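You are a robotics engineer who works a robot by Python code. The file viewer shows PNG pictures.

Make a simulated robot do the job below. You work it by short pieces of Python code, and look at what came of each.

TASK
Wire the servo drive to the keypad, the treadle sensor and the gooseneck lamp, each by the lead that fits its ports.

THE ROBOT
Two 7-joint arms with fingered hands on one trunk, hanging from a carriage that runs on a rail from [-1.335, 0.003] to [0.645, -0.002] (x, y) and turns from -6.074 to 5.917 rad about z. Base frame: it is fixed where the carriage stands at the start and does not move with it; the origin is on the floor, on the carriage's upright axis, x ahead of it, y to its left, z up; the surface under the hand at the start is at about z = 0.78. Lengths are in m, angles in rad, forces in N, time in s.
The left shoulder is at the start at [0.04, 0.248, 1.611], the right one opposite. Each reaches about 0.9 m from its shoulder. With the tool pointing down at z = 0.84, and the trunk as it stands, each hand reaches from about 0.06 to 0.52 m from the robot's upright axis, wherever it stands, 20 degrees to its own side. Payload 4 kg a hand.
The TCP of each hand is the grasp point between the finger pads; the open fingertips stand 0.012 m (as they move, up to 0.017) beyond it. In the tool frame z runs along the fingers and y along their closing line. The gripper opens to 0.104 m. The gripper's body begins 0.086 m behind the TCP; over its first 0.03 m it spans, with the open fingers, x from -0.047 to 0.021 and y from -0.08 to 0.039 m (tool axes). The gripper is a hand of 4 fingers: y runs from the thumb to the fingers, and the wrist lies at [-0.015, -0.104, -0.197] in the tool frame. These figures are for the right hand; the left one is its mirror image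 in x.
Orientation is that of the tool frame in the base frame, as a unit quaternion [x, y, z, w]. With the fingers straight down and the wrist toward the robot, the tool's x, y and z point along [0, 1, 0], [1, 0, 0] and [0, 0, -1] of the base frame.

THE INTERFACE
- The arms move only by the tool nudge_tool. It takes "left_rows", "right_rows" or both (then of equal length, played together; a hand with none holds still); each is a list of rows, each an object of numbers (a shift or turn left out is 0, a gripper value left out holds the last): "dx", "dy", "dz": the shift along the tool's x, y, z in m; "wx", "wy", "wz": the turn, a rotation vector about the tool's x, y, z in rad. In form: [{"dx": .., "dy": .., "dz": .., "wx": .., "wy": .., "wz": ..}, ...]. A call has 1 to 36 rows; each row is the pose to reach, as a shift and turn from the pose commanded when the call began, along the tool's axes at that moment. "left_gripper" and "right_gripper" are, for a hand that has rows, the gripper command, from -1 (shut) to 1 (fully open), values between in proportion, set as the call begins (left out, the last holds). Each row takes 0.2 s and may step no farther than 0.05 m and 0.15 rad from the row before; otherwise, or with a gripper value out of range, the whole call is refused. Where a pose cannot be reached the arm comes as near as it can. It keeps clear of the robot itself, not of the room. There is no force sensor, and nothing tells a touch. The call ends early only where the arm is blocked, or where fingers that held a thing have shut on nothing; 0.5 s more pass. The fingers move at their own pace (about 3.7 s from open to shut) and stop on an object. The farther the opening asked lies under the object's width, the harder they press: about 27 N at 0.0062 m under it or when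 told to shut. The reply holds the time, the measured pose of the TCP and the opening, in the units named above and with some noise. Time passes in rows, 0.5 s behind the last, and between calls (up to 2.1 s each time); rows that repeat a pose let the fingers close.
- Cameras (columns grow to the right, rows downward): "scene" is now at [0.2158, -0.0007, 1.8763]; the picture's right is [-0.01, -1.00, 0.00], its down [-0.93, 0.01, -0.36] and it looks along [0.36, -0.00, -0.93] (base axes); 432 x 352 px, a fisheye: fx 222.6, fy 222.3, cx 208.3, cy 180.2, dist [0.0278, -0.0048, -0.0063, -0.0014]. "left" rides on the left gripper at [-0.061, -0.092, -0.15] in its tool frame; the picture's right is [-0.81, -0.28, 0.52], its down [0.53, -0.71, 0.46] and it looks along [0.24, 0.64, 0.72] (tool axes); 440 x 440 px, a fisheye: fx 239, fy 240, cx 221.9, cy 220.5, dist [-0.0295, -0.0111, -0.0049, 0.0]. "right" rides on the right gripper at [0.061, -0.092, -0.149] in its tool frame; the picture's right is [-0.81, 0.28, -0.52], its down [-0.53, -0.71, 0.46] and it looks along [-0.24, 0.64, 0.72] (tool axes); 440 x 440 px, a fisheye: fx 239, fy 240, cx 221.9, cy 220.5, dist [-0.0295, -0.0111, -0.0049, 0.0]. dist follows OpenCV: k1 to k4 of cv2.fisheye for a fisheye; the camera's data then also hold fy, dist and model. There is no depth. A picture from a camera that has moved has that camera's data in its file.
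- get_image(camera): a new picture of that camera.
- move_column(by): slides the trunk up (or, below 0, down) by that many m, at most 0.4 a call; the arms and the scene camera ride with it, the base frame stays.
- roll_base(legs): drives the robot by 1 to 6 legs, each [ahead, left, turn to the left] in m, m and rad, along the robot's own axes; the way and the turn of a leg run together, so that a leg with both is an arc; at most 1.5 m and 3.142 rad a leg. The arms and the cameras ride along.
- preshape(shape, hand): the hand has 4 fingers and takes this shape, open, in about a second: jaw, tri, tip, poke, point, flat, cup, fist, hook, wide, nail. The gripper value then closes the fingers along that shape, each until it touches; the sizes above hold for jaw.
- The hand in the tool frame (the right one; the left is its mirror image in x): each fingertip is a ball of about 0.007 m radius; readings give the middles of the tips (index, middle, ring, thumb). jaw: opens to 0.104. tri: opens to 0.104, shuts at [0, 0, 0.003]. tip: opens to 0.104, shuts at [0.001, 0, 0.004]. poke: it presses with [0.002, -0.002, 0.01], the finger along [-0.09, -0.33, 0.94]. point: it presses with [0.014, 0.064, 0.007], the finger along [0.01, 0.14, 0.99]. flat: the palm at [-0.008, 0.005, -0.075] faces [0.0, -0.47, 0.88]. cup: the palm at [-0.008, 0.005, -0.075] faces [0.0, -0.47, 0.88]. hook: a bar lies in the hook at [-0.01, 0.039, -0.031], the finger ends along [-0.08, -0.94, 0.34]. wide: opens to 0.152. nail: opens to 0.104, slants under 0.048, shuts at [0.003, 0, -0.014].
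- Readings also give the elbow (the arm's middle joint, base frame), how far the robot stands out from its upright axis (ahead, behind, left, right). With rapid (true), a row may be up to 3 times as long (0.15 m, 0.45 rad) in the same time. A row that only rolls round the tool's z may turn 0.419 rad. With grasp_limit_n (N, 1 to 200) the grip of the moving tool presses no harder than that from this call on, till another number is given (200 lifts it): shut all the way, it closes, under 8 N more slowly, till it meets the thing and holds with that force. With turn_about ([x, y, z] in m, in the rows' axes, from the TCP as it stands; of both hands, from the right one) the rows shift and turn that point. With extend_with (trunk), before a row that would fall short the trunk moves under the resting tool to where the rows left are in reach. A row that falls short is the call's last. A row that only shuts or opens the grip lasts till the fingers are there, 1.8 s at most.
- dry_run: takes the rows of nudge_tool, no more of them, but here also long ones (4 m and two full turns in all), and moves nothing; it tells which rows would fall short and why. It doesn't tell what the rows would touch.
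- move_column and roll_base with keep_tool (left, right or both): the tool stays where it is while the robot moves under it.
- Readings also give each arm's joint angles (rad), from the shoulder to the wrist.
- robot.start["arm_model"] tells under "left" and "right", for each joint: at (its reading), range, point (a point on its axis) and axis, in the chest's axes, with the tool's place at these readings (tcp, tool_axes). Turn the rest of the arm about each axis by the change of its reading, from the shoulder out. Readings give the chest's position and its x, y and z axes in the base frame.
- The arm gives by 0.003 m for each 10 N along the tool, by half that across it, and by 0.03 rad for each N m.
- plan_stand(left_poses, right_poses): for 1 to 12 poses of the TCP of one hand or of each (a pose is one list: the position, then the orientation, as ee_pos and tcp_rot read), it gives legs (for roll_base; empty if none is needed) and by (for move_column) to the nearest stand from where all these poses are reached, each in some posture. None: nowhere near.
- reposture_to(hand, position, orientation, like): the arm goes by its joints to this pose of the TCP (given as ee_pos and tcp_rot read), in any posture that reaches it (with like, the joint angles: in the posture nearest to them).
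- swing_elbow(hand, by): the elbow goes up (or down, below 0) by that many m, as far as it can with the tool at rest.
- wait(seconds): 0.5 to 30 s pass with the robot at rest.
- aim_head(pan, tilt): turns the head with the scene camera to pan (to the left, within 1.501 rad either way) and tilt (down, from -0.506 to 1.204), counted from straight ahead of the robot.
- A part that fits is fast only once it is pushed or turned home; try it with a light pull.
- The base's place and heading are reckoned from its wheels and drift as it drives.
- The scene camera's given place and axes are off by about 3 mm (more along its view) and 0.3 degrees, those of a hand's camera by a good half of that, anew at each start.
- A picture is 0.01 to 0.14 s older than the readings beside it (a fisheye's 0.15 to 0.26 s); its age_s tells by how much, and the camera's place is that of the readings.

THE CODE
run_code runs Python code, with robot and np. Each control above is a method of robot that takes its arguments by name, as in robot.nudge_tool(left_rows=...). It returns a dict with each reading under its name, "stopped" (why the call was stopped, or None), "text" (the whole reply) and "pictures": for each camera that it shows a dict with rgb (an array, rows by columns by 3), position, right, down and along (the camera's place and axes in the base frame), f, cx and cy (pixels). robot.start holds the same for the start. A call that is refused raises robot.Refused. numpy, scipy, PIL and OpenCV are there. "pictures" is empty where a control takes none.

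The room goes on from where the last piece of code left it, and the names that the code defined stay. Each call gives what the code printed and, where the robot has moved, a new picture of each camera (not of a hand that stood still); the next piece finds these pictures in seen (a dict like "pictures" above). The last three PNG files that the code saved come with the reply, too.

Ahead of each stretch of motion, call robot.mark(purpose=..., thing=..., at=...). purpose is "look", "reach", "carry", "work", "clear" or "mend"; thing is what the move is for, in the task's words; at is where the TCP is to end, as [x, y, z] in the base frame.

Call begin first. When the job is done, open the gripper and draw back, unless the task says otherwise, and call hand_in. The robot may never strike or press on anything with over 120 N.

Request:
begin()

```text
The code runs in /workdir/runs/start0.
t: 0.0
left_ee_pos: [0.4938, 0.0993, 1.1572]
left_tcp_rot: [0.707, 0.707, 0.001, 0.0]
left_opening: 0.1034
left_shape: jaw
left_fingertips: [[-0.0059, 0.0586, 0.0027], [0.0115, 0.0594, 0.0035], [0.0283, 0.0595, -0.0001], [-0.0003, -0.0593, 0.0024]]
left_joint angles: [0.145, 0.291, -0.607, 1.861, -0.07, -1.293, 0.682]
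left_elbow: [0.1099, 0.3271, 1.3001]
right_ee_pos: [0.5375, -0.2772, 1.1529]
right_tcp_rot: [0.707, 0.707, 0.0, 0.001]
right_opening: 0.1037
right_shape: jaw
right_fingertips: [[0.0065, 0.0587, 0.0025], [-0.0113, 0.0585, 0.004], [-0.0284, 0.0588, 0.0002], [0.0001, -0.0592, 0.0019]]
right_joint angles: [0.073, 0.405, -0.194, 1.777, 0.246, -1.131, 0.283]
right_elbow: [0.0933, -0.3742, 1.3182]
trunk travel left (down, up): [-0.733, 0.03]
robot x, y, heading: [-0.0003, 0.0001, -0.0]
stands out: [0.615, 0.094, 0.397, 0.442]
chest position: [0.0006, -0.0002, 1.611]
chest axes: [[1.0, 0.0, 0.0], [0.0, 1.0, 0.0], [0.0, 0.0, 1.0]]
head pan, tilt: [-0.012, 1.201]
at 0 s; pictures: scene, right, left
```

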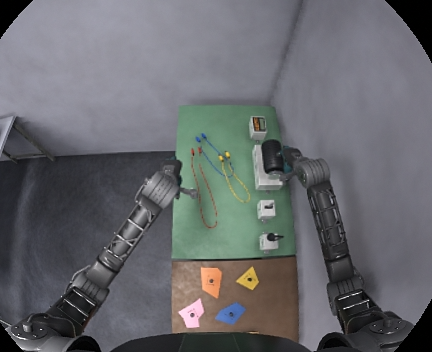

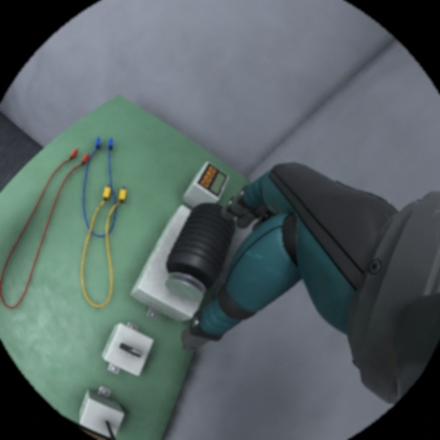

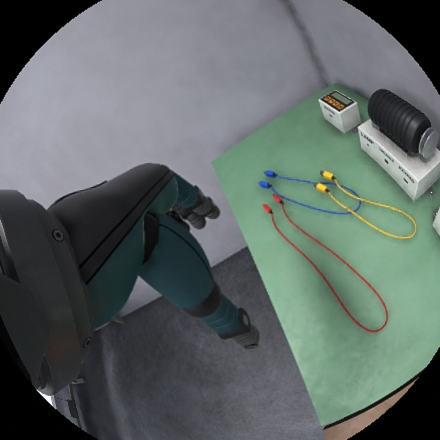

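```python
import numpy as np, cv2
from PIL import Image
print(robot.start.keys())
P=robot.start['pictures']
for k,v in P.items():
    print(k,{a:(b if a!='rgb' else b.shape) for a,b in v.items()})
print(robot.start['arm_model'])
def crop(p,box,s,name):
    im=p['rgb'] if isinstance(p,dict) else p
    x0,y0,x1,y1=box
    c=cv2.resize(im[y0:y1,x0:x1],None,fx=s,fy=s,interpolation=cv2.INTER_CUBIC)
    Image.fromarray(c).save(name)
crop(P['scene'],(160,95,310,275),6,'a.png')
crop(P['left'],(240,70,440,270),5,'b.png')
crop(P['right'],(0,110,260,440),3,'c.png')
print([m for m in dir(robot) if not m.startswith('_')])
```

```text
dict_keys(['stopped', 'text', 't', 'left_ee_pos', 'left_tcp_rot', 'left_opening', 'left_shape', 'left_fingertips', 'left_joint angles', 'left_elbow', 'right_ee_pos', 'right_tcp_rot', 'right_opening', 'right_shape', 'right_fingertips', 'right_joint angles', 'right_elbow', 'trunk travel left (down, up)', 'robot x, y, heading', 'stands out', 'chest position', 'chest axes', 'head pan, tilt', 'pictures', 'arm_model'])
scene {'position': array([ 2.1580e-01, -7.0000e-04,  1.8763e+00]), 'right': array([-0.0123, -0.9999,  0.    ]), 'down': array([-0.9324,  0.0114, -0.3613]), 'along': array([ 0.3613, -0.0044, -0.9324]), 'f': 222.6, 'cx': 208.3, 'cy': 180.2, 'fy': 222.3, 'dist': array([ 0.0278, -0.0048, -0.0063, -0.0014]), 'model': 'fisheye', 'age_s': 0.188, 'rgb': (352, 432, 3)}
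right {'position': array([ 0.4465, -0.2156,  1.3033]), 'right': array([ 0.2738, -0.8106,  0.5177]), 'down': array([-0.7128, -0.5324, -0.4565]), 'along': array([ 0.6457, -0.244 , -0.7235]), 'f': 239.0, 'cx': 221.9, 'cy': 220.5, 'fy': 240.0, 'dist': array([-0.0295, -0.0111, -0.0049,  0.    ]), 'model': 'fisheye', 'age_s': 0.22, 'rgb': (440, 440, 3)}
left {'position': array([0.4018, 0.04  , 1.3057]), 'right': array([-0.2751, -0.8105, -0.5171]), 'down': array([-0.7141,  0.5324, -0.4546]), 'along': array([ 0.6437,  0.2442, -0.7252]), 'f': 239.0, 'cx': 221.9, 'cy': 220.5, 'fy': 240.0, 'dist': array([-0.0295, -0.0111, -0.0049,  0.    ]), 'model': 'fisheye', 'age_s': 0.236, 'rgb': (440, 440, 3)}
{'left': {'at': [0.14556, 0.29095, -0.6079, 1.86104, -0.06981, -1.29329, 0.68207], 'range': [[-1.15192, 2.96706], [-0.40143, 2.56563], [-2.56563, 2.56563], [0.03491, 2.51327], [-2.86234, 2.86234], [-2.00713, 2.00713], [-3.00197, 3.00197]], 'point': [[0.04, 0.1765, 0.0], [0.04, 0.2483, 0.0], [0.0535, 0.2762, -0.0922], [0.1108, 0.3245, -0.3089], [0.2079, 0.2599, -0.3113], [0.3898, 0.115, -0.2563], [0.4229, 0.115, -0.3003]], 'axis': [[0.0, -1.0, 0.0], [0.9894, 0.0, 0.145], [-0.1389, -0.2868, 0.9479], [-0.531, -0.7863, -0.3158], [-0.7612, 0.6064, -0.23], [-0.5037, -0.7762, -0.3793], [-0.6015, -0.0001, 0.7989]], 'slides': [False, False, False, False, False, False, False], 'tcp': [0.4942, 0.1, -0.4536], 'tool_axes': [[0.0, 1.0, 0.0001], [1.0, 0.0, -0.0004], [-0.0004, 0.0001, -1.0]]}, 'right': {'at': [0.07313, 0.40509, -0.19303, 1.77587, 0.24679, -1.13132, 0.28327], 'range': [[-1.15192, 2.96706], [-0.40143, 2.56563], [-2.56563, 2.56563], [0.03491, 2.51327], [-2.86234, 2.86234], [-2.00713, 2.00713], [-3.00197, 3.00197]], 'point': [[0.04, -0.1765, 0.0], [0.04, -0.2483, 0.0], [0.0465, -0.2866, -0.0892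], [0.0921, -0.3707, -0.2975], [0.2071, -0.353, -0.3045], [0.4342, -0.2926, -0.2608], [0.4673, -0.2926, -0.3047]], 'axis': [[0.0, -1.0, 0.0], [-0.9973, 0.0, -0.0731], [0.0671, -0.3941, -0.9166], [0.163, -0.902, 0.3997], [0.95, 0.2528, 0.1831], [0.2231, -0.9602, 0.1682], [0.6018, -0.0001, -0.7986]], 'slides': [False, False, False, False, False, False, False], 'tcp': [0.5387, -0.2776, -0.458], 'tool_axes': [[0.0001, 1.0, -0.0001], [1.0, -0.0001, 0.0], [0.0, -0.0001, -1.0]]}}
['Refused', 'start']
at 0 s; pictures: a.png, b.png, c.png
```

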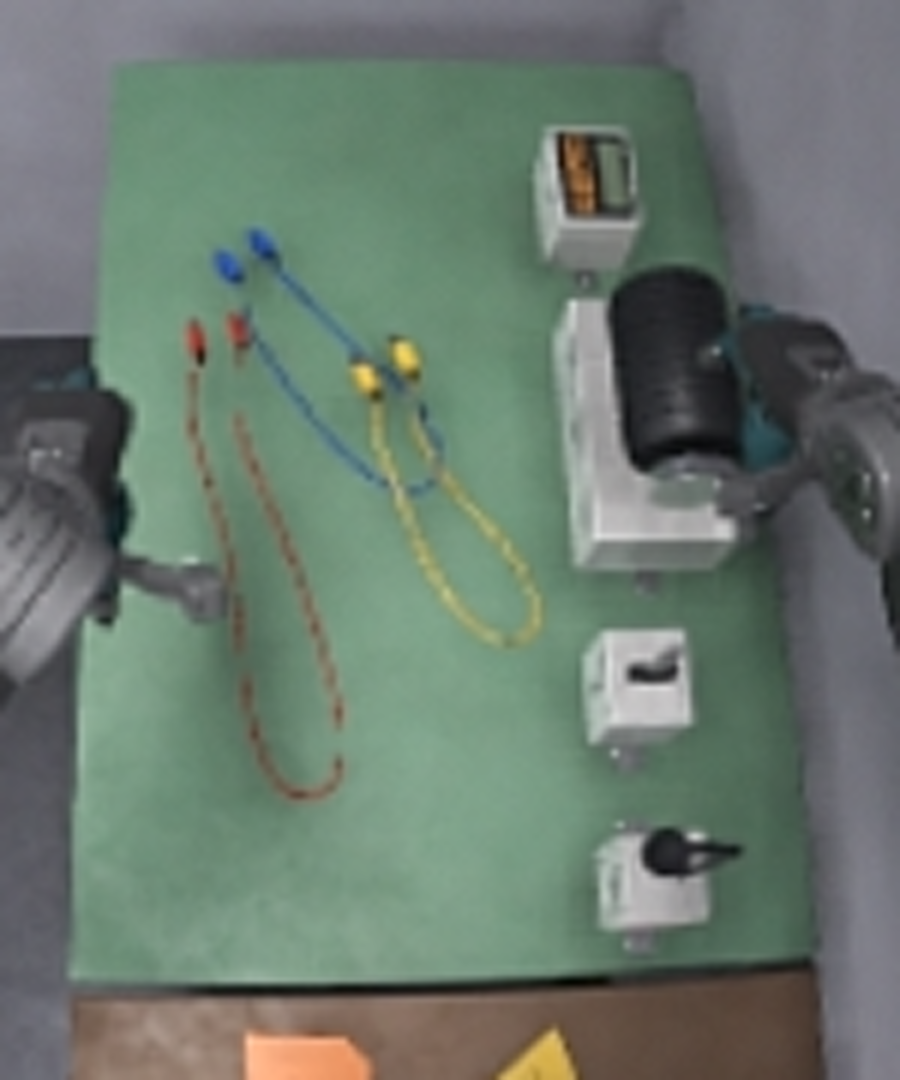

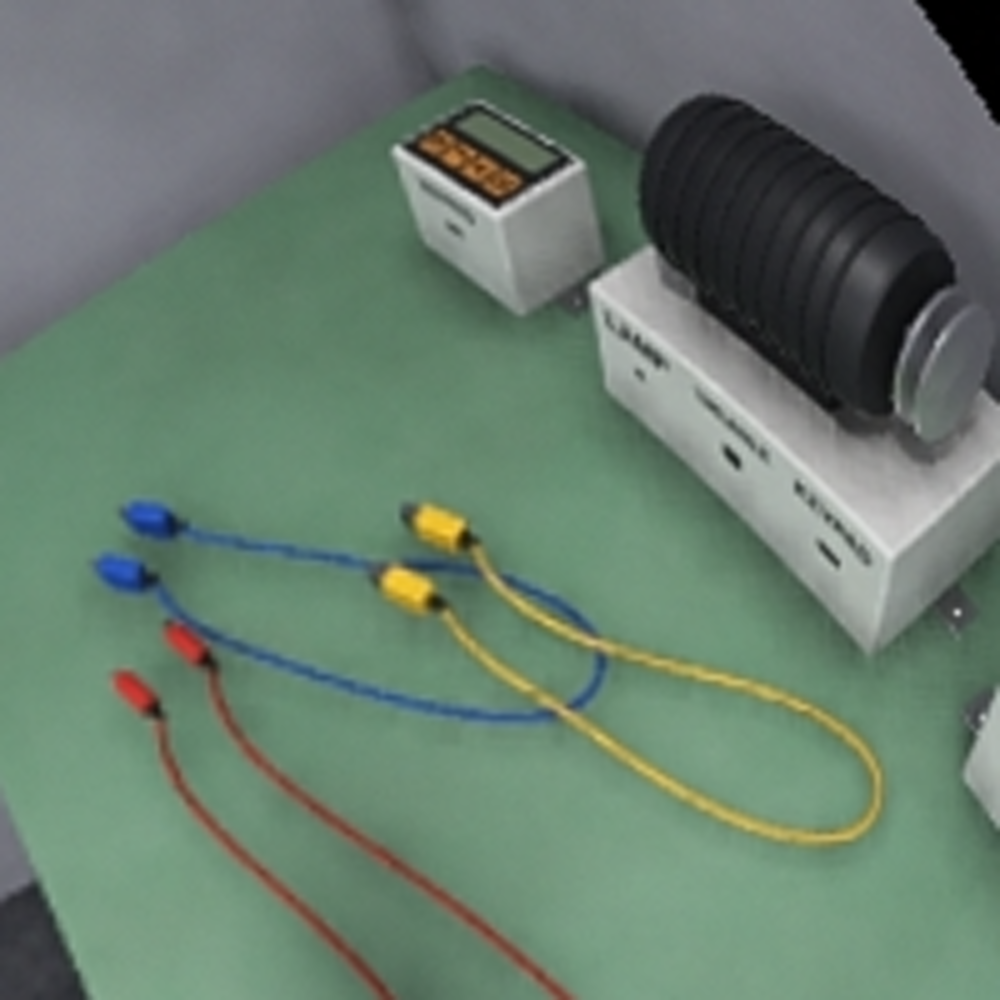

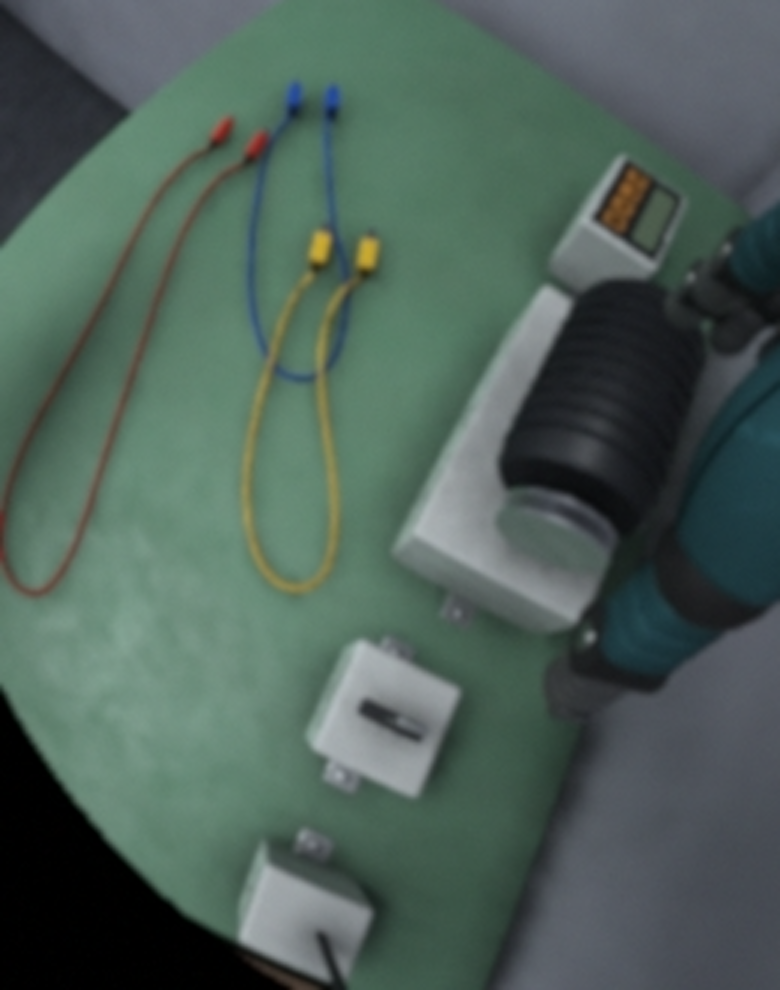

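```python
from scipy.spatial.transform import Rotation as Rot
def ray(p,u,v):
    x=(u-p['cx'])/p['f']; y=(v-p['cy'])/p['fy']
    td=np.hypot(x,y); k=p['dist']; t=td
    for i in range(30):
        f=t*(1+k[0]*t**2+k[1]*t**4+k[2]*t**6+k[3]*t**8)-td
        df=1+3*k[0]*t**2+5*k[1]*t**4+7*k[2]*t**6+9*k[3]*t**8
        t-=f/df
    s=np.sin(t)/td if td>1e-9 else 1
    d=np.array(p['right'])*x*s+np.array(p['down'])*y*s+np.array(p['along'])*np.cos(t)
    return np.array(p['position'],float),d/np.linalg.norm(d)
def proj(p,X):
    X=np.asarray(X,float); d=X-np.array(p['position'])
    x=d@np.array(p['right']);y=d@np.array(p['down']);z=d@np.array(p['along'])
    r=np.hypot(x,y); t=np.arctan2(r,z); k=p['dist']
    td=t*(1+k[0]*t**2+k[1]*t**4+k[2]*t**6+k[3]*t**8)
    r=np.maximum(r,1e-12)
    return np.stack([p['cx']+p['f']*td*x/r,p['cy']+p['fy']*td*y/r],-1)
def onz(p,u,v,z):
    o,d=ray(p,u,v); return o+d*(z-o[2])/d[2]
def tri(obs):
    A=np.zeros((3,3));b=np.zeros(3)
    rs=[ray(*o) for o in obs]
    for o,d in rs:
        M=np.eye(3)-np.outer(d,d);A+=M;b+=M@o
    X=np.linalg.solve(A,b)
    return X,[np.linalg.norm(np.cross(X-o,d)) for o,d in rs]
def uc(box,s,u,v):
    return (box[0]+(u+.5)/s-.5, box[1]+(v+.5)/s-.5)
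np.set_printoptions(precision=4,suppress=True,linewidth=150)
S=lambda u,v:(P['scene'],*uc((160,95),6,u,v))
L=lambda u,v:(P['left'],*uc((240,70),5,u,v))
R=lambda u,v:(P['right'],*uc((0,110),3,u,v))
pts={'blue1':[S(261,243),L(150,519),R(332,100)],'blue2':[S(228,265),L(122,572),R(294,97)],
'red1':[S(237,328),L(186,641),R(258,144)],'red2':[S(195,336),L(133,690),R(222,130)],
'yel1':[S(404,356),L(440,526),R(368,255)],'yel2':[S(365,378),L(407,588),R(321,246)],
'drive top near-left':[S(590,540),L(893,557),R(396,550)],
'drive top far-left':[S(570,300),L(590,287),R(548,287)],
'keypad top near-left':[S(556,222),L(499,218)],
'table far-left':[S(114,63),(P['left'],212,162),(P['right'],120,96)],
'treadle top far-left':[S(602,632),R(362,642)],
'treadle top near-left':[S(607,728),R(322,750)],
'lamp top near-left':[S(615,925),R(242,935)],
}
for k,v in pts.items(): print(k,*tri(v))
```

```text
blue1 [0.9158 0.0202 0.7894] [np.float64(0.0009526198209675242), np.float64(0.0026156588743048007), np.float64(0.0017405634362870127)]
blue2 [0.891  0.0518 0.7902] [np.float64(0.0006411715177560332), np.float64(0.0023478106217007903), np.float64(0.0017610271090007913)]
red1 [0.825  0.0426 0.7845] [np.float64(0.0009970068075117406), np.float64(0.0021746087575985704), np.float64(0.0013773009343701977)]
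red2 [0.816  0.0821 0.7846] [np.float64(0.0014889245370553854), np.float64(0.0018506974061478433), np.float64(0.0006714415168386494)]
yel1 [ 0.793  -0.1122  0.7855] [np.float64(0.0013902787409183393), np.float64(0.0018522155343606306), np.float64(0.0008439346066384138)]
yel2 [ 0.7704 -0.0746  0.7877] [np.float64(0.000758170932853236), np.float64(0.00218844953018731), np.float64(0.002451280400987359)]
drive top near-left [ 0.5719 -0.2467  0.8764] [np.float64(0.005297344249149387), np.float64(0.0039227689943179996), np.float64(0.009184296062655879)]
drive top far-left [ 0.8135 -0.2571  0.8567] [np.float64(0.001204089260093011), np.float64(0.0010190168823100236), np.float64(0.001795153294415404)]
keypad top near-left [ 0.8883 -0.2513  0.8658] [np.float64(0.0025281391312289396), np.float64(0.0025281391312288225)]
table far-left [1.1782 0.1779 0.7582] [np.float64(0.0035580161814010624), np.float64(0.002791835493505981), np.float64(0.0034452862976460637)]
treadle top far-left [ 0.5048 -0.2553  0.8551] [np.float64(0.0014069055556168092), np.float64(0.0014069055556167858)]
treadle top near-left [ 0.4291 -0.2599  0.8351] [np.float64(0.003313549339402924), np.float64(0.0033135493394029583)]
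lamp top near-left [ 0.2705 -0.2542  0.8415] [np.float64(0.0027879046005714623), np.float64(0.002787904600571425)]
at 0 s; pictures: none, as the robot has not moved
```

```python
r=robot.get_image(camera='left'); print(r.keys()); print(r['text'])
def avg(cam,n=8):
    ps=[robot.get_image(camera=cam)['pictures'][cam] for i in range(n)]
    p=dict(ps[-1])
    p['f32']=np.mean([q['rgb'].astype(np.float32) for q in ps],0)
    p['rgb']=np.clip(p['f32']+.5,0,255).astype(np.uint8)
    for k in ['position','right','down','along']:
        p[k+'_sd']=np.std([q[k] for q in ps],0)
        p[k]=np.mean([q[k] for q in ps],0)
    M=np.array([p['right'],p['down'],p['along']]).T
    U,_,Vt=np.linalg.svd(M);M=U@Vt
    p['right'],p['down'],p['along']=M.T
    return p
A0={c:avg(c) for c in ['scene','left','right']}
for c in A0: print(c,A0[c]['position'],A0[c]['position_sd'],A0[c]['along'],A0[c]['along_sd'])
crop(A0['scene'],(0,0,432,352),3,'a.png')
crop(A0['left'],(250,155,350,225),12,'b.png')
crop(A0['left'],(310,85,440,205),9,'c.png')
```

```text
dict_keys(['stopped', 'text', 'taken', 'pictures'])
taken
scene [ 0.2158 -0.0007  1.8763] [0. 0. 0.] [ 0.3613 -0.0044 -0.9324] [0. 0. 0.]
left [0.4018 0.04   1.3057] [0. 0. 0.] [ 0.6437  0.2442 -0.7252] [0. 0. 0.]
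right [ 0.4465 -0.2156  1.3033] [0. 0. 0.] [ 0.6457 -0.244  -0.7236] [0. 0. 0.]
at 0 s; pictures: a.png, b.png, c.png
```

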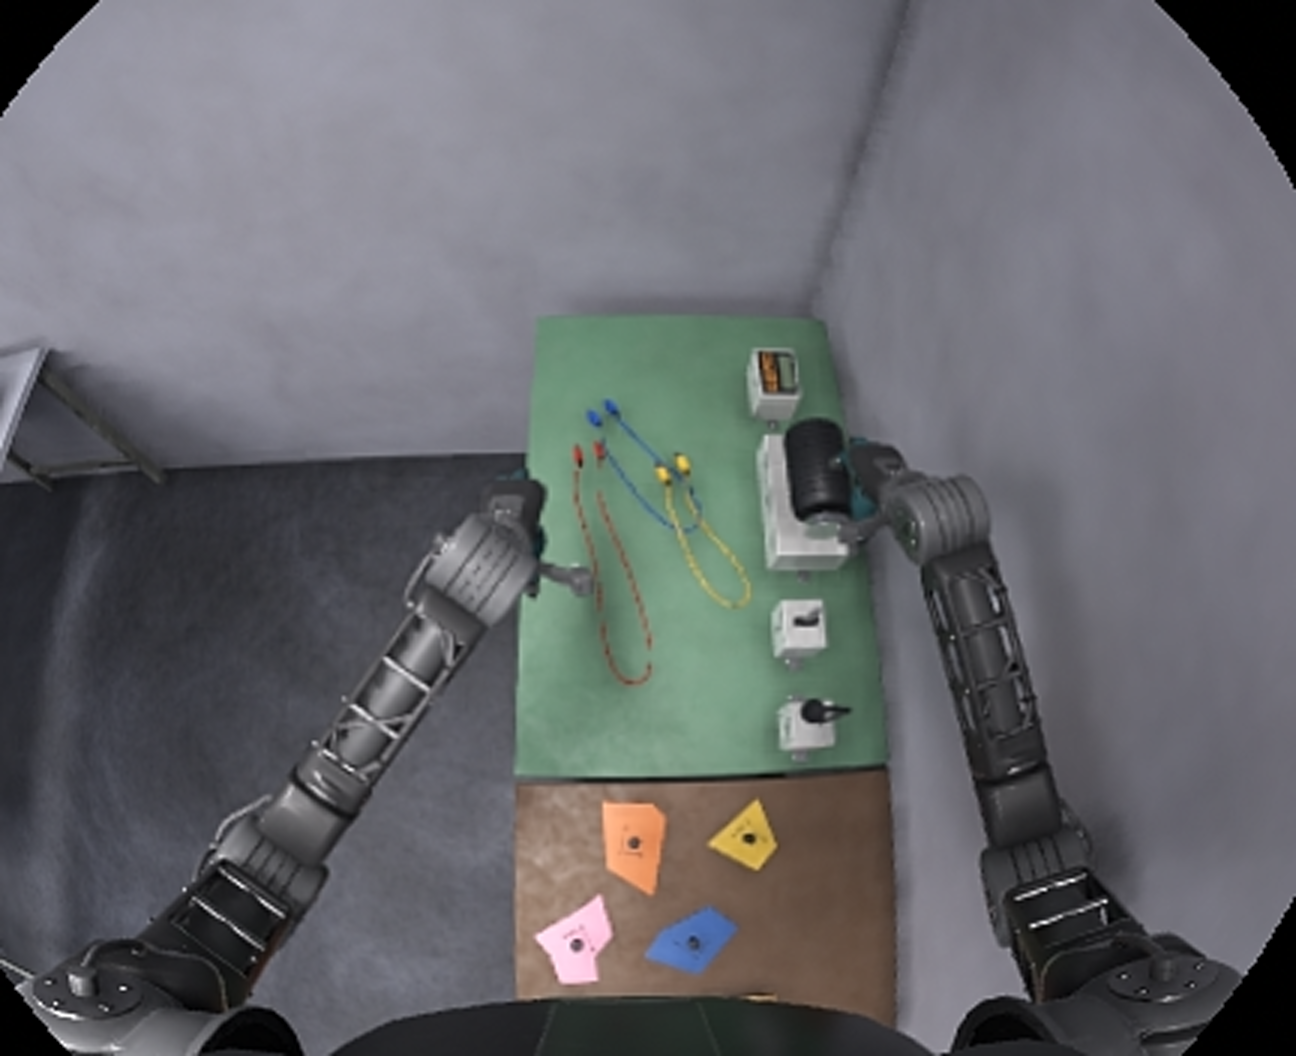

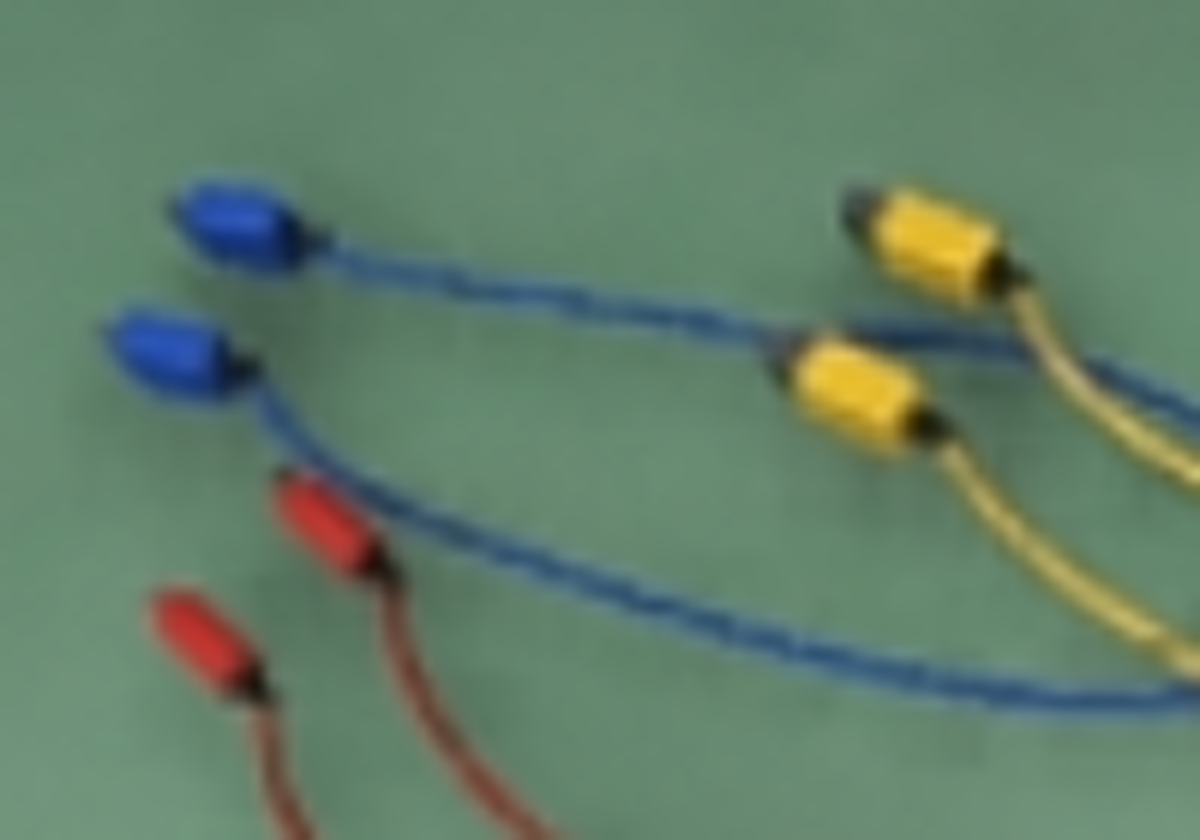

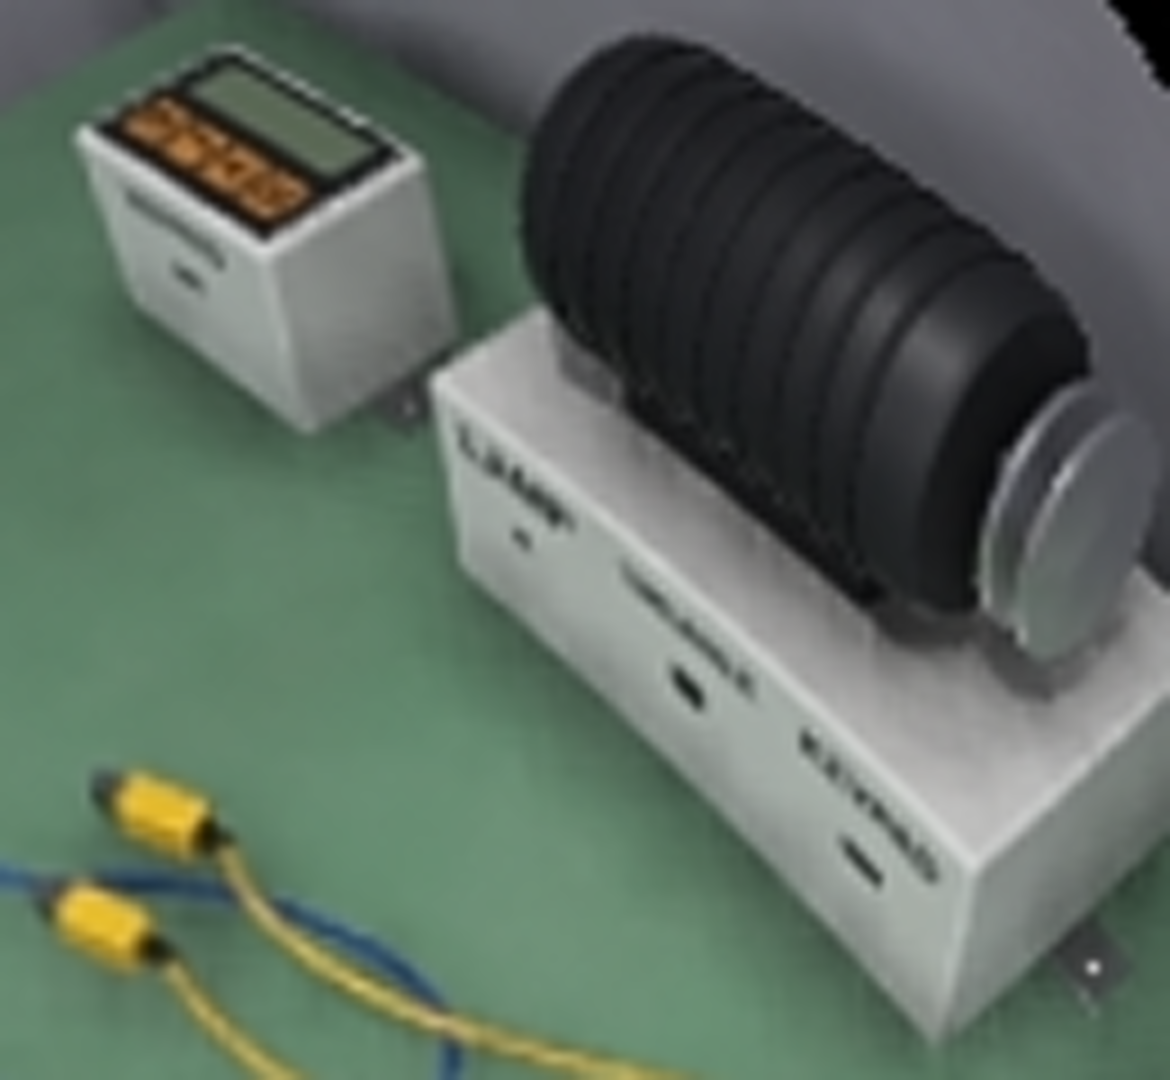

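```python
S3=lambda u,v:(A0['scene'],*uc((0,0),3,u,v))
print('far wall',onz(*S3(520,453),0),onz(*S3(170,468),0))
xw=onz(*S3(520,453),0)[0]
for uv in [(905,10),(865,150),(820,290)]:
    o,d=ray(*S3(*uv)); print('corner',o+d*(xw-o[0])/d[0])
for uv in [(538,318),(824,321),(517,777),(886,765)]: print('table',onz(*S3(*uv),.78))
L12=lambda u,v:(A0['left'],*uc((250,155),12,u,v))
ax={'blue1':[(170,208),(325,243)],'blue2':[(100,330),(255,372)],'red1':[(278,472),(395,578)],'red2':[(155,595),(265,695)],'yel1':[(845,205),(1025,280)],'yel2':[(770,352),(945,432)]}
for k,(a,b) in ax.items():
    a=onz(*L12(*a),.788);b=onz(*L12(*b),.788);d=a-b
    print(k,a,b,np.linalg.norm(d),np.degrees(np.arctan2(d[1],d[0])))
L9=lambda u,v:(A0['left'],*uc((310,85),9,u,v))
for n,uv in {'drive bl far':(462,567),'drive bl near':(935,1045),'keypad far':(135,305),'keypad near':(308,432),'keypad back':(457,335)}.items(): print(n,onz(*L9(*uv),.78))
def onplane(p,u,v,X0,n):
    o,d=ray(p,u,v); n=np.asarray(n,float); return o+d*((np.asarray(X0)-o)@n)/(d@n)
a=onz(*L9(462,567),.78);b=onz(*L9(935,1045),.78);n=np.cross(a-b,[0,0,1])
for nm,uv in {'LAMP':(521,540),'TREADLE':(687,688),'KEYPAD':(861,863),'top':(975,870),'top2':(435,380)}.items(): print(nm,onplane(*L9(*uv),a,n))
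AM=robot.start['arm_model']
def fk(h,q,full=False):
    m=AM[h];Rm=np.eye(3);t=np.zeros(3);ps=[];axs=[]
    for i in range(7):
        p=np.array(m['point'][i]);a=np.array(m['axis'][i]);a=a/np.linalg.norm(a)
        ps.append(Rm@p+t);axs.append(Rm@a)
        Ri=Rot.from_rotvec(a*(q[i]-m['at'][i])).as_matrix()
        t=Rm@(p-Ri@p)+t;Rm=Rm@Ri
    T=Rm@np.array(m['tcp'])+t;Rt=Rm@np.array(m['tool_axes']).T
    return (T,Rt,np.array(ps),np.array(axs)) if full else (T,Rt)
def ik(h,T,Rt,q0,it=60,w=0.0):
    q=np.array(q0,float);lo,hi=np.array(AM[h]['range']).T
    for i in range(it):
        p,Rm,ps,axs=fk(h,q,True)
        e=np.r_[T-p,0.3*Rot.from_matrix(Rt@Rm.T).as_rotvec()]
        if np.linalg.norm(e)<1e-5 and w==0: break
        J=np.r_[np.cross(axs,p-ps).T,0.3*axs.T]
        Ji=J.T@np.linalg.inv(J@J.T+1e-4*np.eye(6))
        dq=Ji@e+w*(np.eye(7)-Ji@J)@(-((q-(lo+hi)/2)/((hi-lo)/2))**3)
        dq*=min(1,0.3/max(1e-9,np.abs(dq).max()))
        q=np.clip(q+dq,lo+.03,hi-.03)
    p,Rm=fk(h,q)
    return q,np.linalg.norm(np.r_[T-p,0.3*Rot.from_matrix(Rt@Rm.T).as_rotvec()])
def Rplug(yaw,tilt):
    # left hand: plug direction = -tool x (index side), hand leaning back by tilt
    d=np.array([np.cos(np.radians(yaw)),np.sin(np.radians(yaw)),0]);t=np.radians(tilt)
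    z=np.array([0,0,-1.])*np.cos(t)+d*np.sin(t)
    x=-d*np.cos(t)+np.array([0,0,-1.])*np.sin(t)
    return np.array([x,np.cross(z,x),z]).T
print(Rplug(-90,0))
```

```text
far wall [1.2535 0.3278 0.    ] [1.2593 1.6917 0.    ]
corner [ 1.2535 -0.4457  1.4661]
corner [ 1.2535 -0.4504  1.1677]
corner [ 1.2535 -0.4544  0.7682]
table [1.1521 0.1743 0.78  ]
table [ 1.1498 -0.4424  0.78  ]
table [0.2345 0.175  0.78  ]
table [ 0.2321 -0.438   0.78  ]
blue1 [0.9333 0.0313 0.788 ] [0.8929 0.0042 0.788 ] 0.048667751475957095 33.833173709077
blue2 [0.9108 0.0635 0.788 ] [0.8701 0.0367 0.788 ] 0.048794495556330246 33.34348461854308
red1 [0.8397 0.0452 0.788 ] [0.7949 0.0356 0.788 ] 0.04585506089315756 12.088134239451836
red2 [0.829  0.0851 0.788 ] [0.7873 0.0745 0.788 ] 0.04301987688298666 14.20350491374076
yel1 [ 0.813  -0.1018  0.788 ] [ 0.7674 -0.1224  0.788 ] 0.05007388199757249 24.333304941937644
yel2 [ 0.79   -0.0649  0.788 ] [ 0.746  -0.0847  0.788 ] 0.048197728957938356 24.228081987735518
drive bl far [ 0.8087 -0.2542  0.78  ]
drive bl near [ 0.5829 -0.2552  0.78  ]
keypad far [ 0.9972 -0.2534  0.78  ]
keypad near [ 0.8944 -0.2559  0.78  ]
keypad back [ 0.8945 -0.3325  0.78  ]
LAMP [ 0.7738 -0.2544  0.8196]
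TREADLE [ 0.6981 -0.2547  0.8198]
KEYPAD [ 0.6226 -0.2551  0.8191]
top [ 0.5824 -0.2552  0.8606]
top2 [ 0.8068 -0.2543  0.8627]
[[-0.  1.  0.]
 [ 1.  0.  0.]
 [-0.  0. -1.]]
at 0 s; pictures: none, as the robot has not moved
```

```python
crop(A0['right'],(0,0,440,440),2.5,'a.png')
crop(A0['left'],(0,0,440,440),2.5,'b.png')
crop(A0['scene'],(245,190,300,265),14,'c.png')
poses={'yel1':([.79,-.112,.79],24),'yel2':([.767,-.075,.79],24),'blu1':([.913,.018,.79],33),'blu2':([.89,.05,.79],33),'red1':([.82,.041,.79],12),'red2':([.812,.081,.79],13),
'keypad':([.945,-.235,.82],-90),'dL':([.774,-.235,.82],-90),'dT':([.698,-.235,.82],-90),'dK':([.622,-.235,.82],-90),'tre':([.465,-.235,.82],-90),'lamp':([.305,-.235,.82],-90)}
q0=np.array(robot.start['left_joint angles'])
for cx,zs in [(.55,1.41),(.55,1.37),(.42,1.39)]:
    print(cx,zs)
    for k,(p,yaw) in poses.items():
        q=q0.copy()
        for s in np.linspace(0,1,5)[1:]:
            T=(1-s)*np.array(AM['left']['tcp'])+s*(np.array(p)-[cx,0,zs])
            q,e=ik('left',T,Rplug(-90+s*(yaw+90),20*s),q,it=40,w=.1)
        _,_,ps,_=fk('left',q,True)
        print(k,q.round(2),round(e,4),'elbow',(ps[3]+[cx,0,zs]).round(2),'wrist',(ps[5]+[cx,0,zs]).round(3),np.linalg.norm(ps[5]-ps[1]).round(3))
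```

```text
0.55 1.41
yel1 [ 0.02 -0.37 -0.73  0.65 -0.8  -1.8   2.97] 0.1972 elbow [0.62 0.11 1.12] wrist [ 0.765 -0.114  0.887] 0.66
yel2 [-0.14 -0.37 -0.73  0.86 -0.91 -1.79  2.97] 0.1219 elbow [0.57 0.11 1.11] wrist [ 0.729 -0.133  0.915] 0.64
blu1 [ 0.18 -0.37 -0.5   0.79 -0.76 -1.75  2.97] 0.0491 elbow [0.67 0.12 1.12] wrist [ 0.906 -0.082  0.95 ] 0.648
blu2 [ 0.02 -0.37 -0.46  1.01 -0.86 -1.75  2.93] 0.0096 elbow [0.62 0.12 1.11] wrist [ 0.879 -0.076  0.966] 0.621
red1 [-0.29 -0.27 -0.63  1.31 -1.03 -1.63  2.7 ] 0.0001 elbow [0.52 0.14 1.11] wrist [ 0.762 -0.078  0.97 ] 0.574
red2 [-0.37 -0.21 -0.58  1.43 -1.03 -1.6   2.65] 0.0 elbow [0.5  0.16 1.11] wrist [ 0.756 -0.039  0.97 ] 0.551
keypad [ 0.28 -0.25 -1.14  0.98 -0.45 -0.82  1.54] 0.0 elbow [0.69 0.14 1.12] wrist [ 0.841 -0.153  1.   ] 0.626
dL [-0.1  -0.15 -1.23  1.28 -0.79 -0.96  1.63] 0.0 elbow [0.57 0.17 1.09] wrist [ 0.67  -0.153  1.   ] 0.579
dT [-0.24 -0.13 -1.29  1.31 -0.94 -0.99  1.72] 0.0 elbow [0.52 0.18 1.1 ] wrist [ 0.594 -0.153  1.   ] 0.574
dK [-0.36 -0.12 -1.36  1.28 -1.1  -1.03  1.84] 0.0 elbow [0.48 0.18 1.11] wrist [ 0.518 -0.153  1.   ] 0.578
tre [-0.54 -0.17 -1.52  1.04 -1.36 -1.15  2.15] 0.0001 elbow [0.43 0.16 1.14] wrist [ 0.361 -0.153  1.   ] 0.618
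lamp [-0.75 -0.37 -1.62  0.08 -1.66 -1.29  2.74] 0.1718 elbow [0.39 0.1  1.2 ] wrist [ 0.165 -0.024  0.957] 0.678
0.55 1.37
yel1 [-0.05 -0.37 -0.8   0.85 -0.82 -1.9   2.97] 0.1573 elbow [0.6  0.11 1.07] wrist [ 0.757 -0.145  0.892] 0.641
yel2 [-0.2  -0.37 -0.8   1.04 -0.92 -1.89  2.97] 0.0861 elbow [0.55 0.11 1.08] wrist [ 0.726 -0.156  0.924] 0.617
blu1 [ 0.11 -0.37 -0.54  1.   -0.78 -1.87  2.93] 0.0267 elbow [0.65 0.12 1.08] wrist [ 0.903 -0.098  0.958] 0.623
blu2 [-0.05 -0.37 -0.48  1.2  -0.91 -1.84  2.83] 0.0103 elbow [0.6  0.12 1.07] wrist [ 0.878 -0.076  0.965] 0.593
red1 [-0.35 -0.27 -0.66  1.47 -1.07 -1.7   2.61] 0.0 elbow [0.51 0.14 1.07] wrist [ 0.762 -0.078  0.97 ] 0.544
red2 [-0.42 -0.21 -0.61  1.58 -1.07 -1.66  2.56] 0.0 elbow [0.49 0.16 1.07] wrist [ 0.756 -0.039  0.97 ] 0.52
keypad [ 0.28 -0.2  -1.15  1.15 -0.38 -0.94  1.47] 0.0 elbow [0.69 0.16 1.07] wrist [ 0.841 -0.153  1.   ] 0.601
dL [-0.12 -0.13 -1.24  1.43 -0.74 -1.05  1.54] 0.0 elbow [0.56 0.18 1.05] wrist [ 0.67  -0.153  1.   ] 0.552
dT [-0.26 -0.1  -1.3   1.46 -0.91 -1.07  1.62] 0.0 elbow [0.51 0.19 1.06] wrist [ 0.594 -0.153  1.   ] 0.546
dK [-0.39 -0.09 -1.38  1.43 -1.06 -1.1   1.73] 0.0 elbow [0.47 0.19 1.07] wrist [ 0.518 -0.153  1.   ] 0.551
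tre [-0.58 -0.12 -1.54  1.2  -1.34 -1.2   2.03] 0.0 elbow [0.42 0.18 1.1 ] wrist [ 0.361 -0.153  1.   ] 0.592
lamp [-0.78 -0.37 -1.66  0.5  -1.59 -1.33  2.5 ] 0.0104 elbow [0.38 0.1  1.17] wrist [ 0.197 -0.146  0.997] 0.67
0.42 1.39
yel1 [ 0.39 -0.37 -0.71  0.5  -0.51 -1.83  2.97] 0.1982 elbow [0.59 0.11 1.13] wrist [ 0.796 -0.092  0.92 ] 0.67
yel2 [ 0.28 -0.37 -0.72  0.59 -0.62 -1.79  2.97] 0.1444 elbow [0.56 0.11 1.11] wrist [ 0.754 -0.106  0.911] 0.664
blu1 [ 0.61 -0.37 -0.35  0.36 -0.63 -1.66  2.94] 0.0958 elbow [0.66 0.12 1.16] wrist [ 0.905 -0.033  0.965] 0.676
blu2 [ 0.59 -0.37 -0.41  0.35 -0.6  -1.63  2.97] 0.0566 elbow [0.65 0.12 1.16] wrist [ 0.89  -0.039  0.954] 0.676
red1 [ 0.06 -0.32 -0.55  1.08 -0.89 -1.65  2.61] 0.0001 elbow [0.5  0.13 1.09] wrist [ 0.762 -0.078  0.97 ] 0.611
red2 [-0.03 -0.27 -0.5   1.23 -0.92 -1.63  2.55] 0.0 elbow [0.48 0.15 1.08] wrist [ 0.756 -0.039  0.97 ] 0.589
keypad [ 0.67 -0.37 -1.15  0.41 -0.14 -0.56  1.49] 0.0664 elbow [0.65 0.1  1.17] wrist [ 0.856 -0.113  0.981] 0.674
dL [ 0.18 -0.19 -1.16  1.17 -0.49 -0.92  1.51] 0.0 elbow [0.53 0.16 1.08] wrist [ 0.67  -0.153  1.   ] 0.598
dT [ 0.   -0.16 -1.2   1.3  -0.65 -0.98  1.55] 0.0 elbow [0.47 0.17 1.07] wrist [ 0.594 -0.153  1.   ] 0.575
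dK [-0.15 -0.13 -1.25  1.37 -0.81 -1.01  1.61] 0.0 elbow [0.42 0.18 1.07] wrist [ 0.518 -0.153  1.   ] 0.563
tre [-0.41 -0.1  -1.4   1.34 -1.13 -1.08  1.83] 0.0 elbow [0.34 0.19 1.09] wrist [ 0.361 -0.153  1.   ] 0.568
lamp [-0.6  -0.17 -1.56  1.04 -1.39 -1.2   2.15] 0.0001 elbow [0.28 0.16 1.13] wrist [ 0.201 -0.153  1.   ] 0.617
at 0 s; pictures: a.png, b.png, c.png
```

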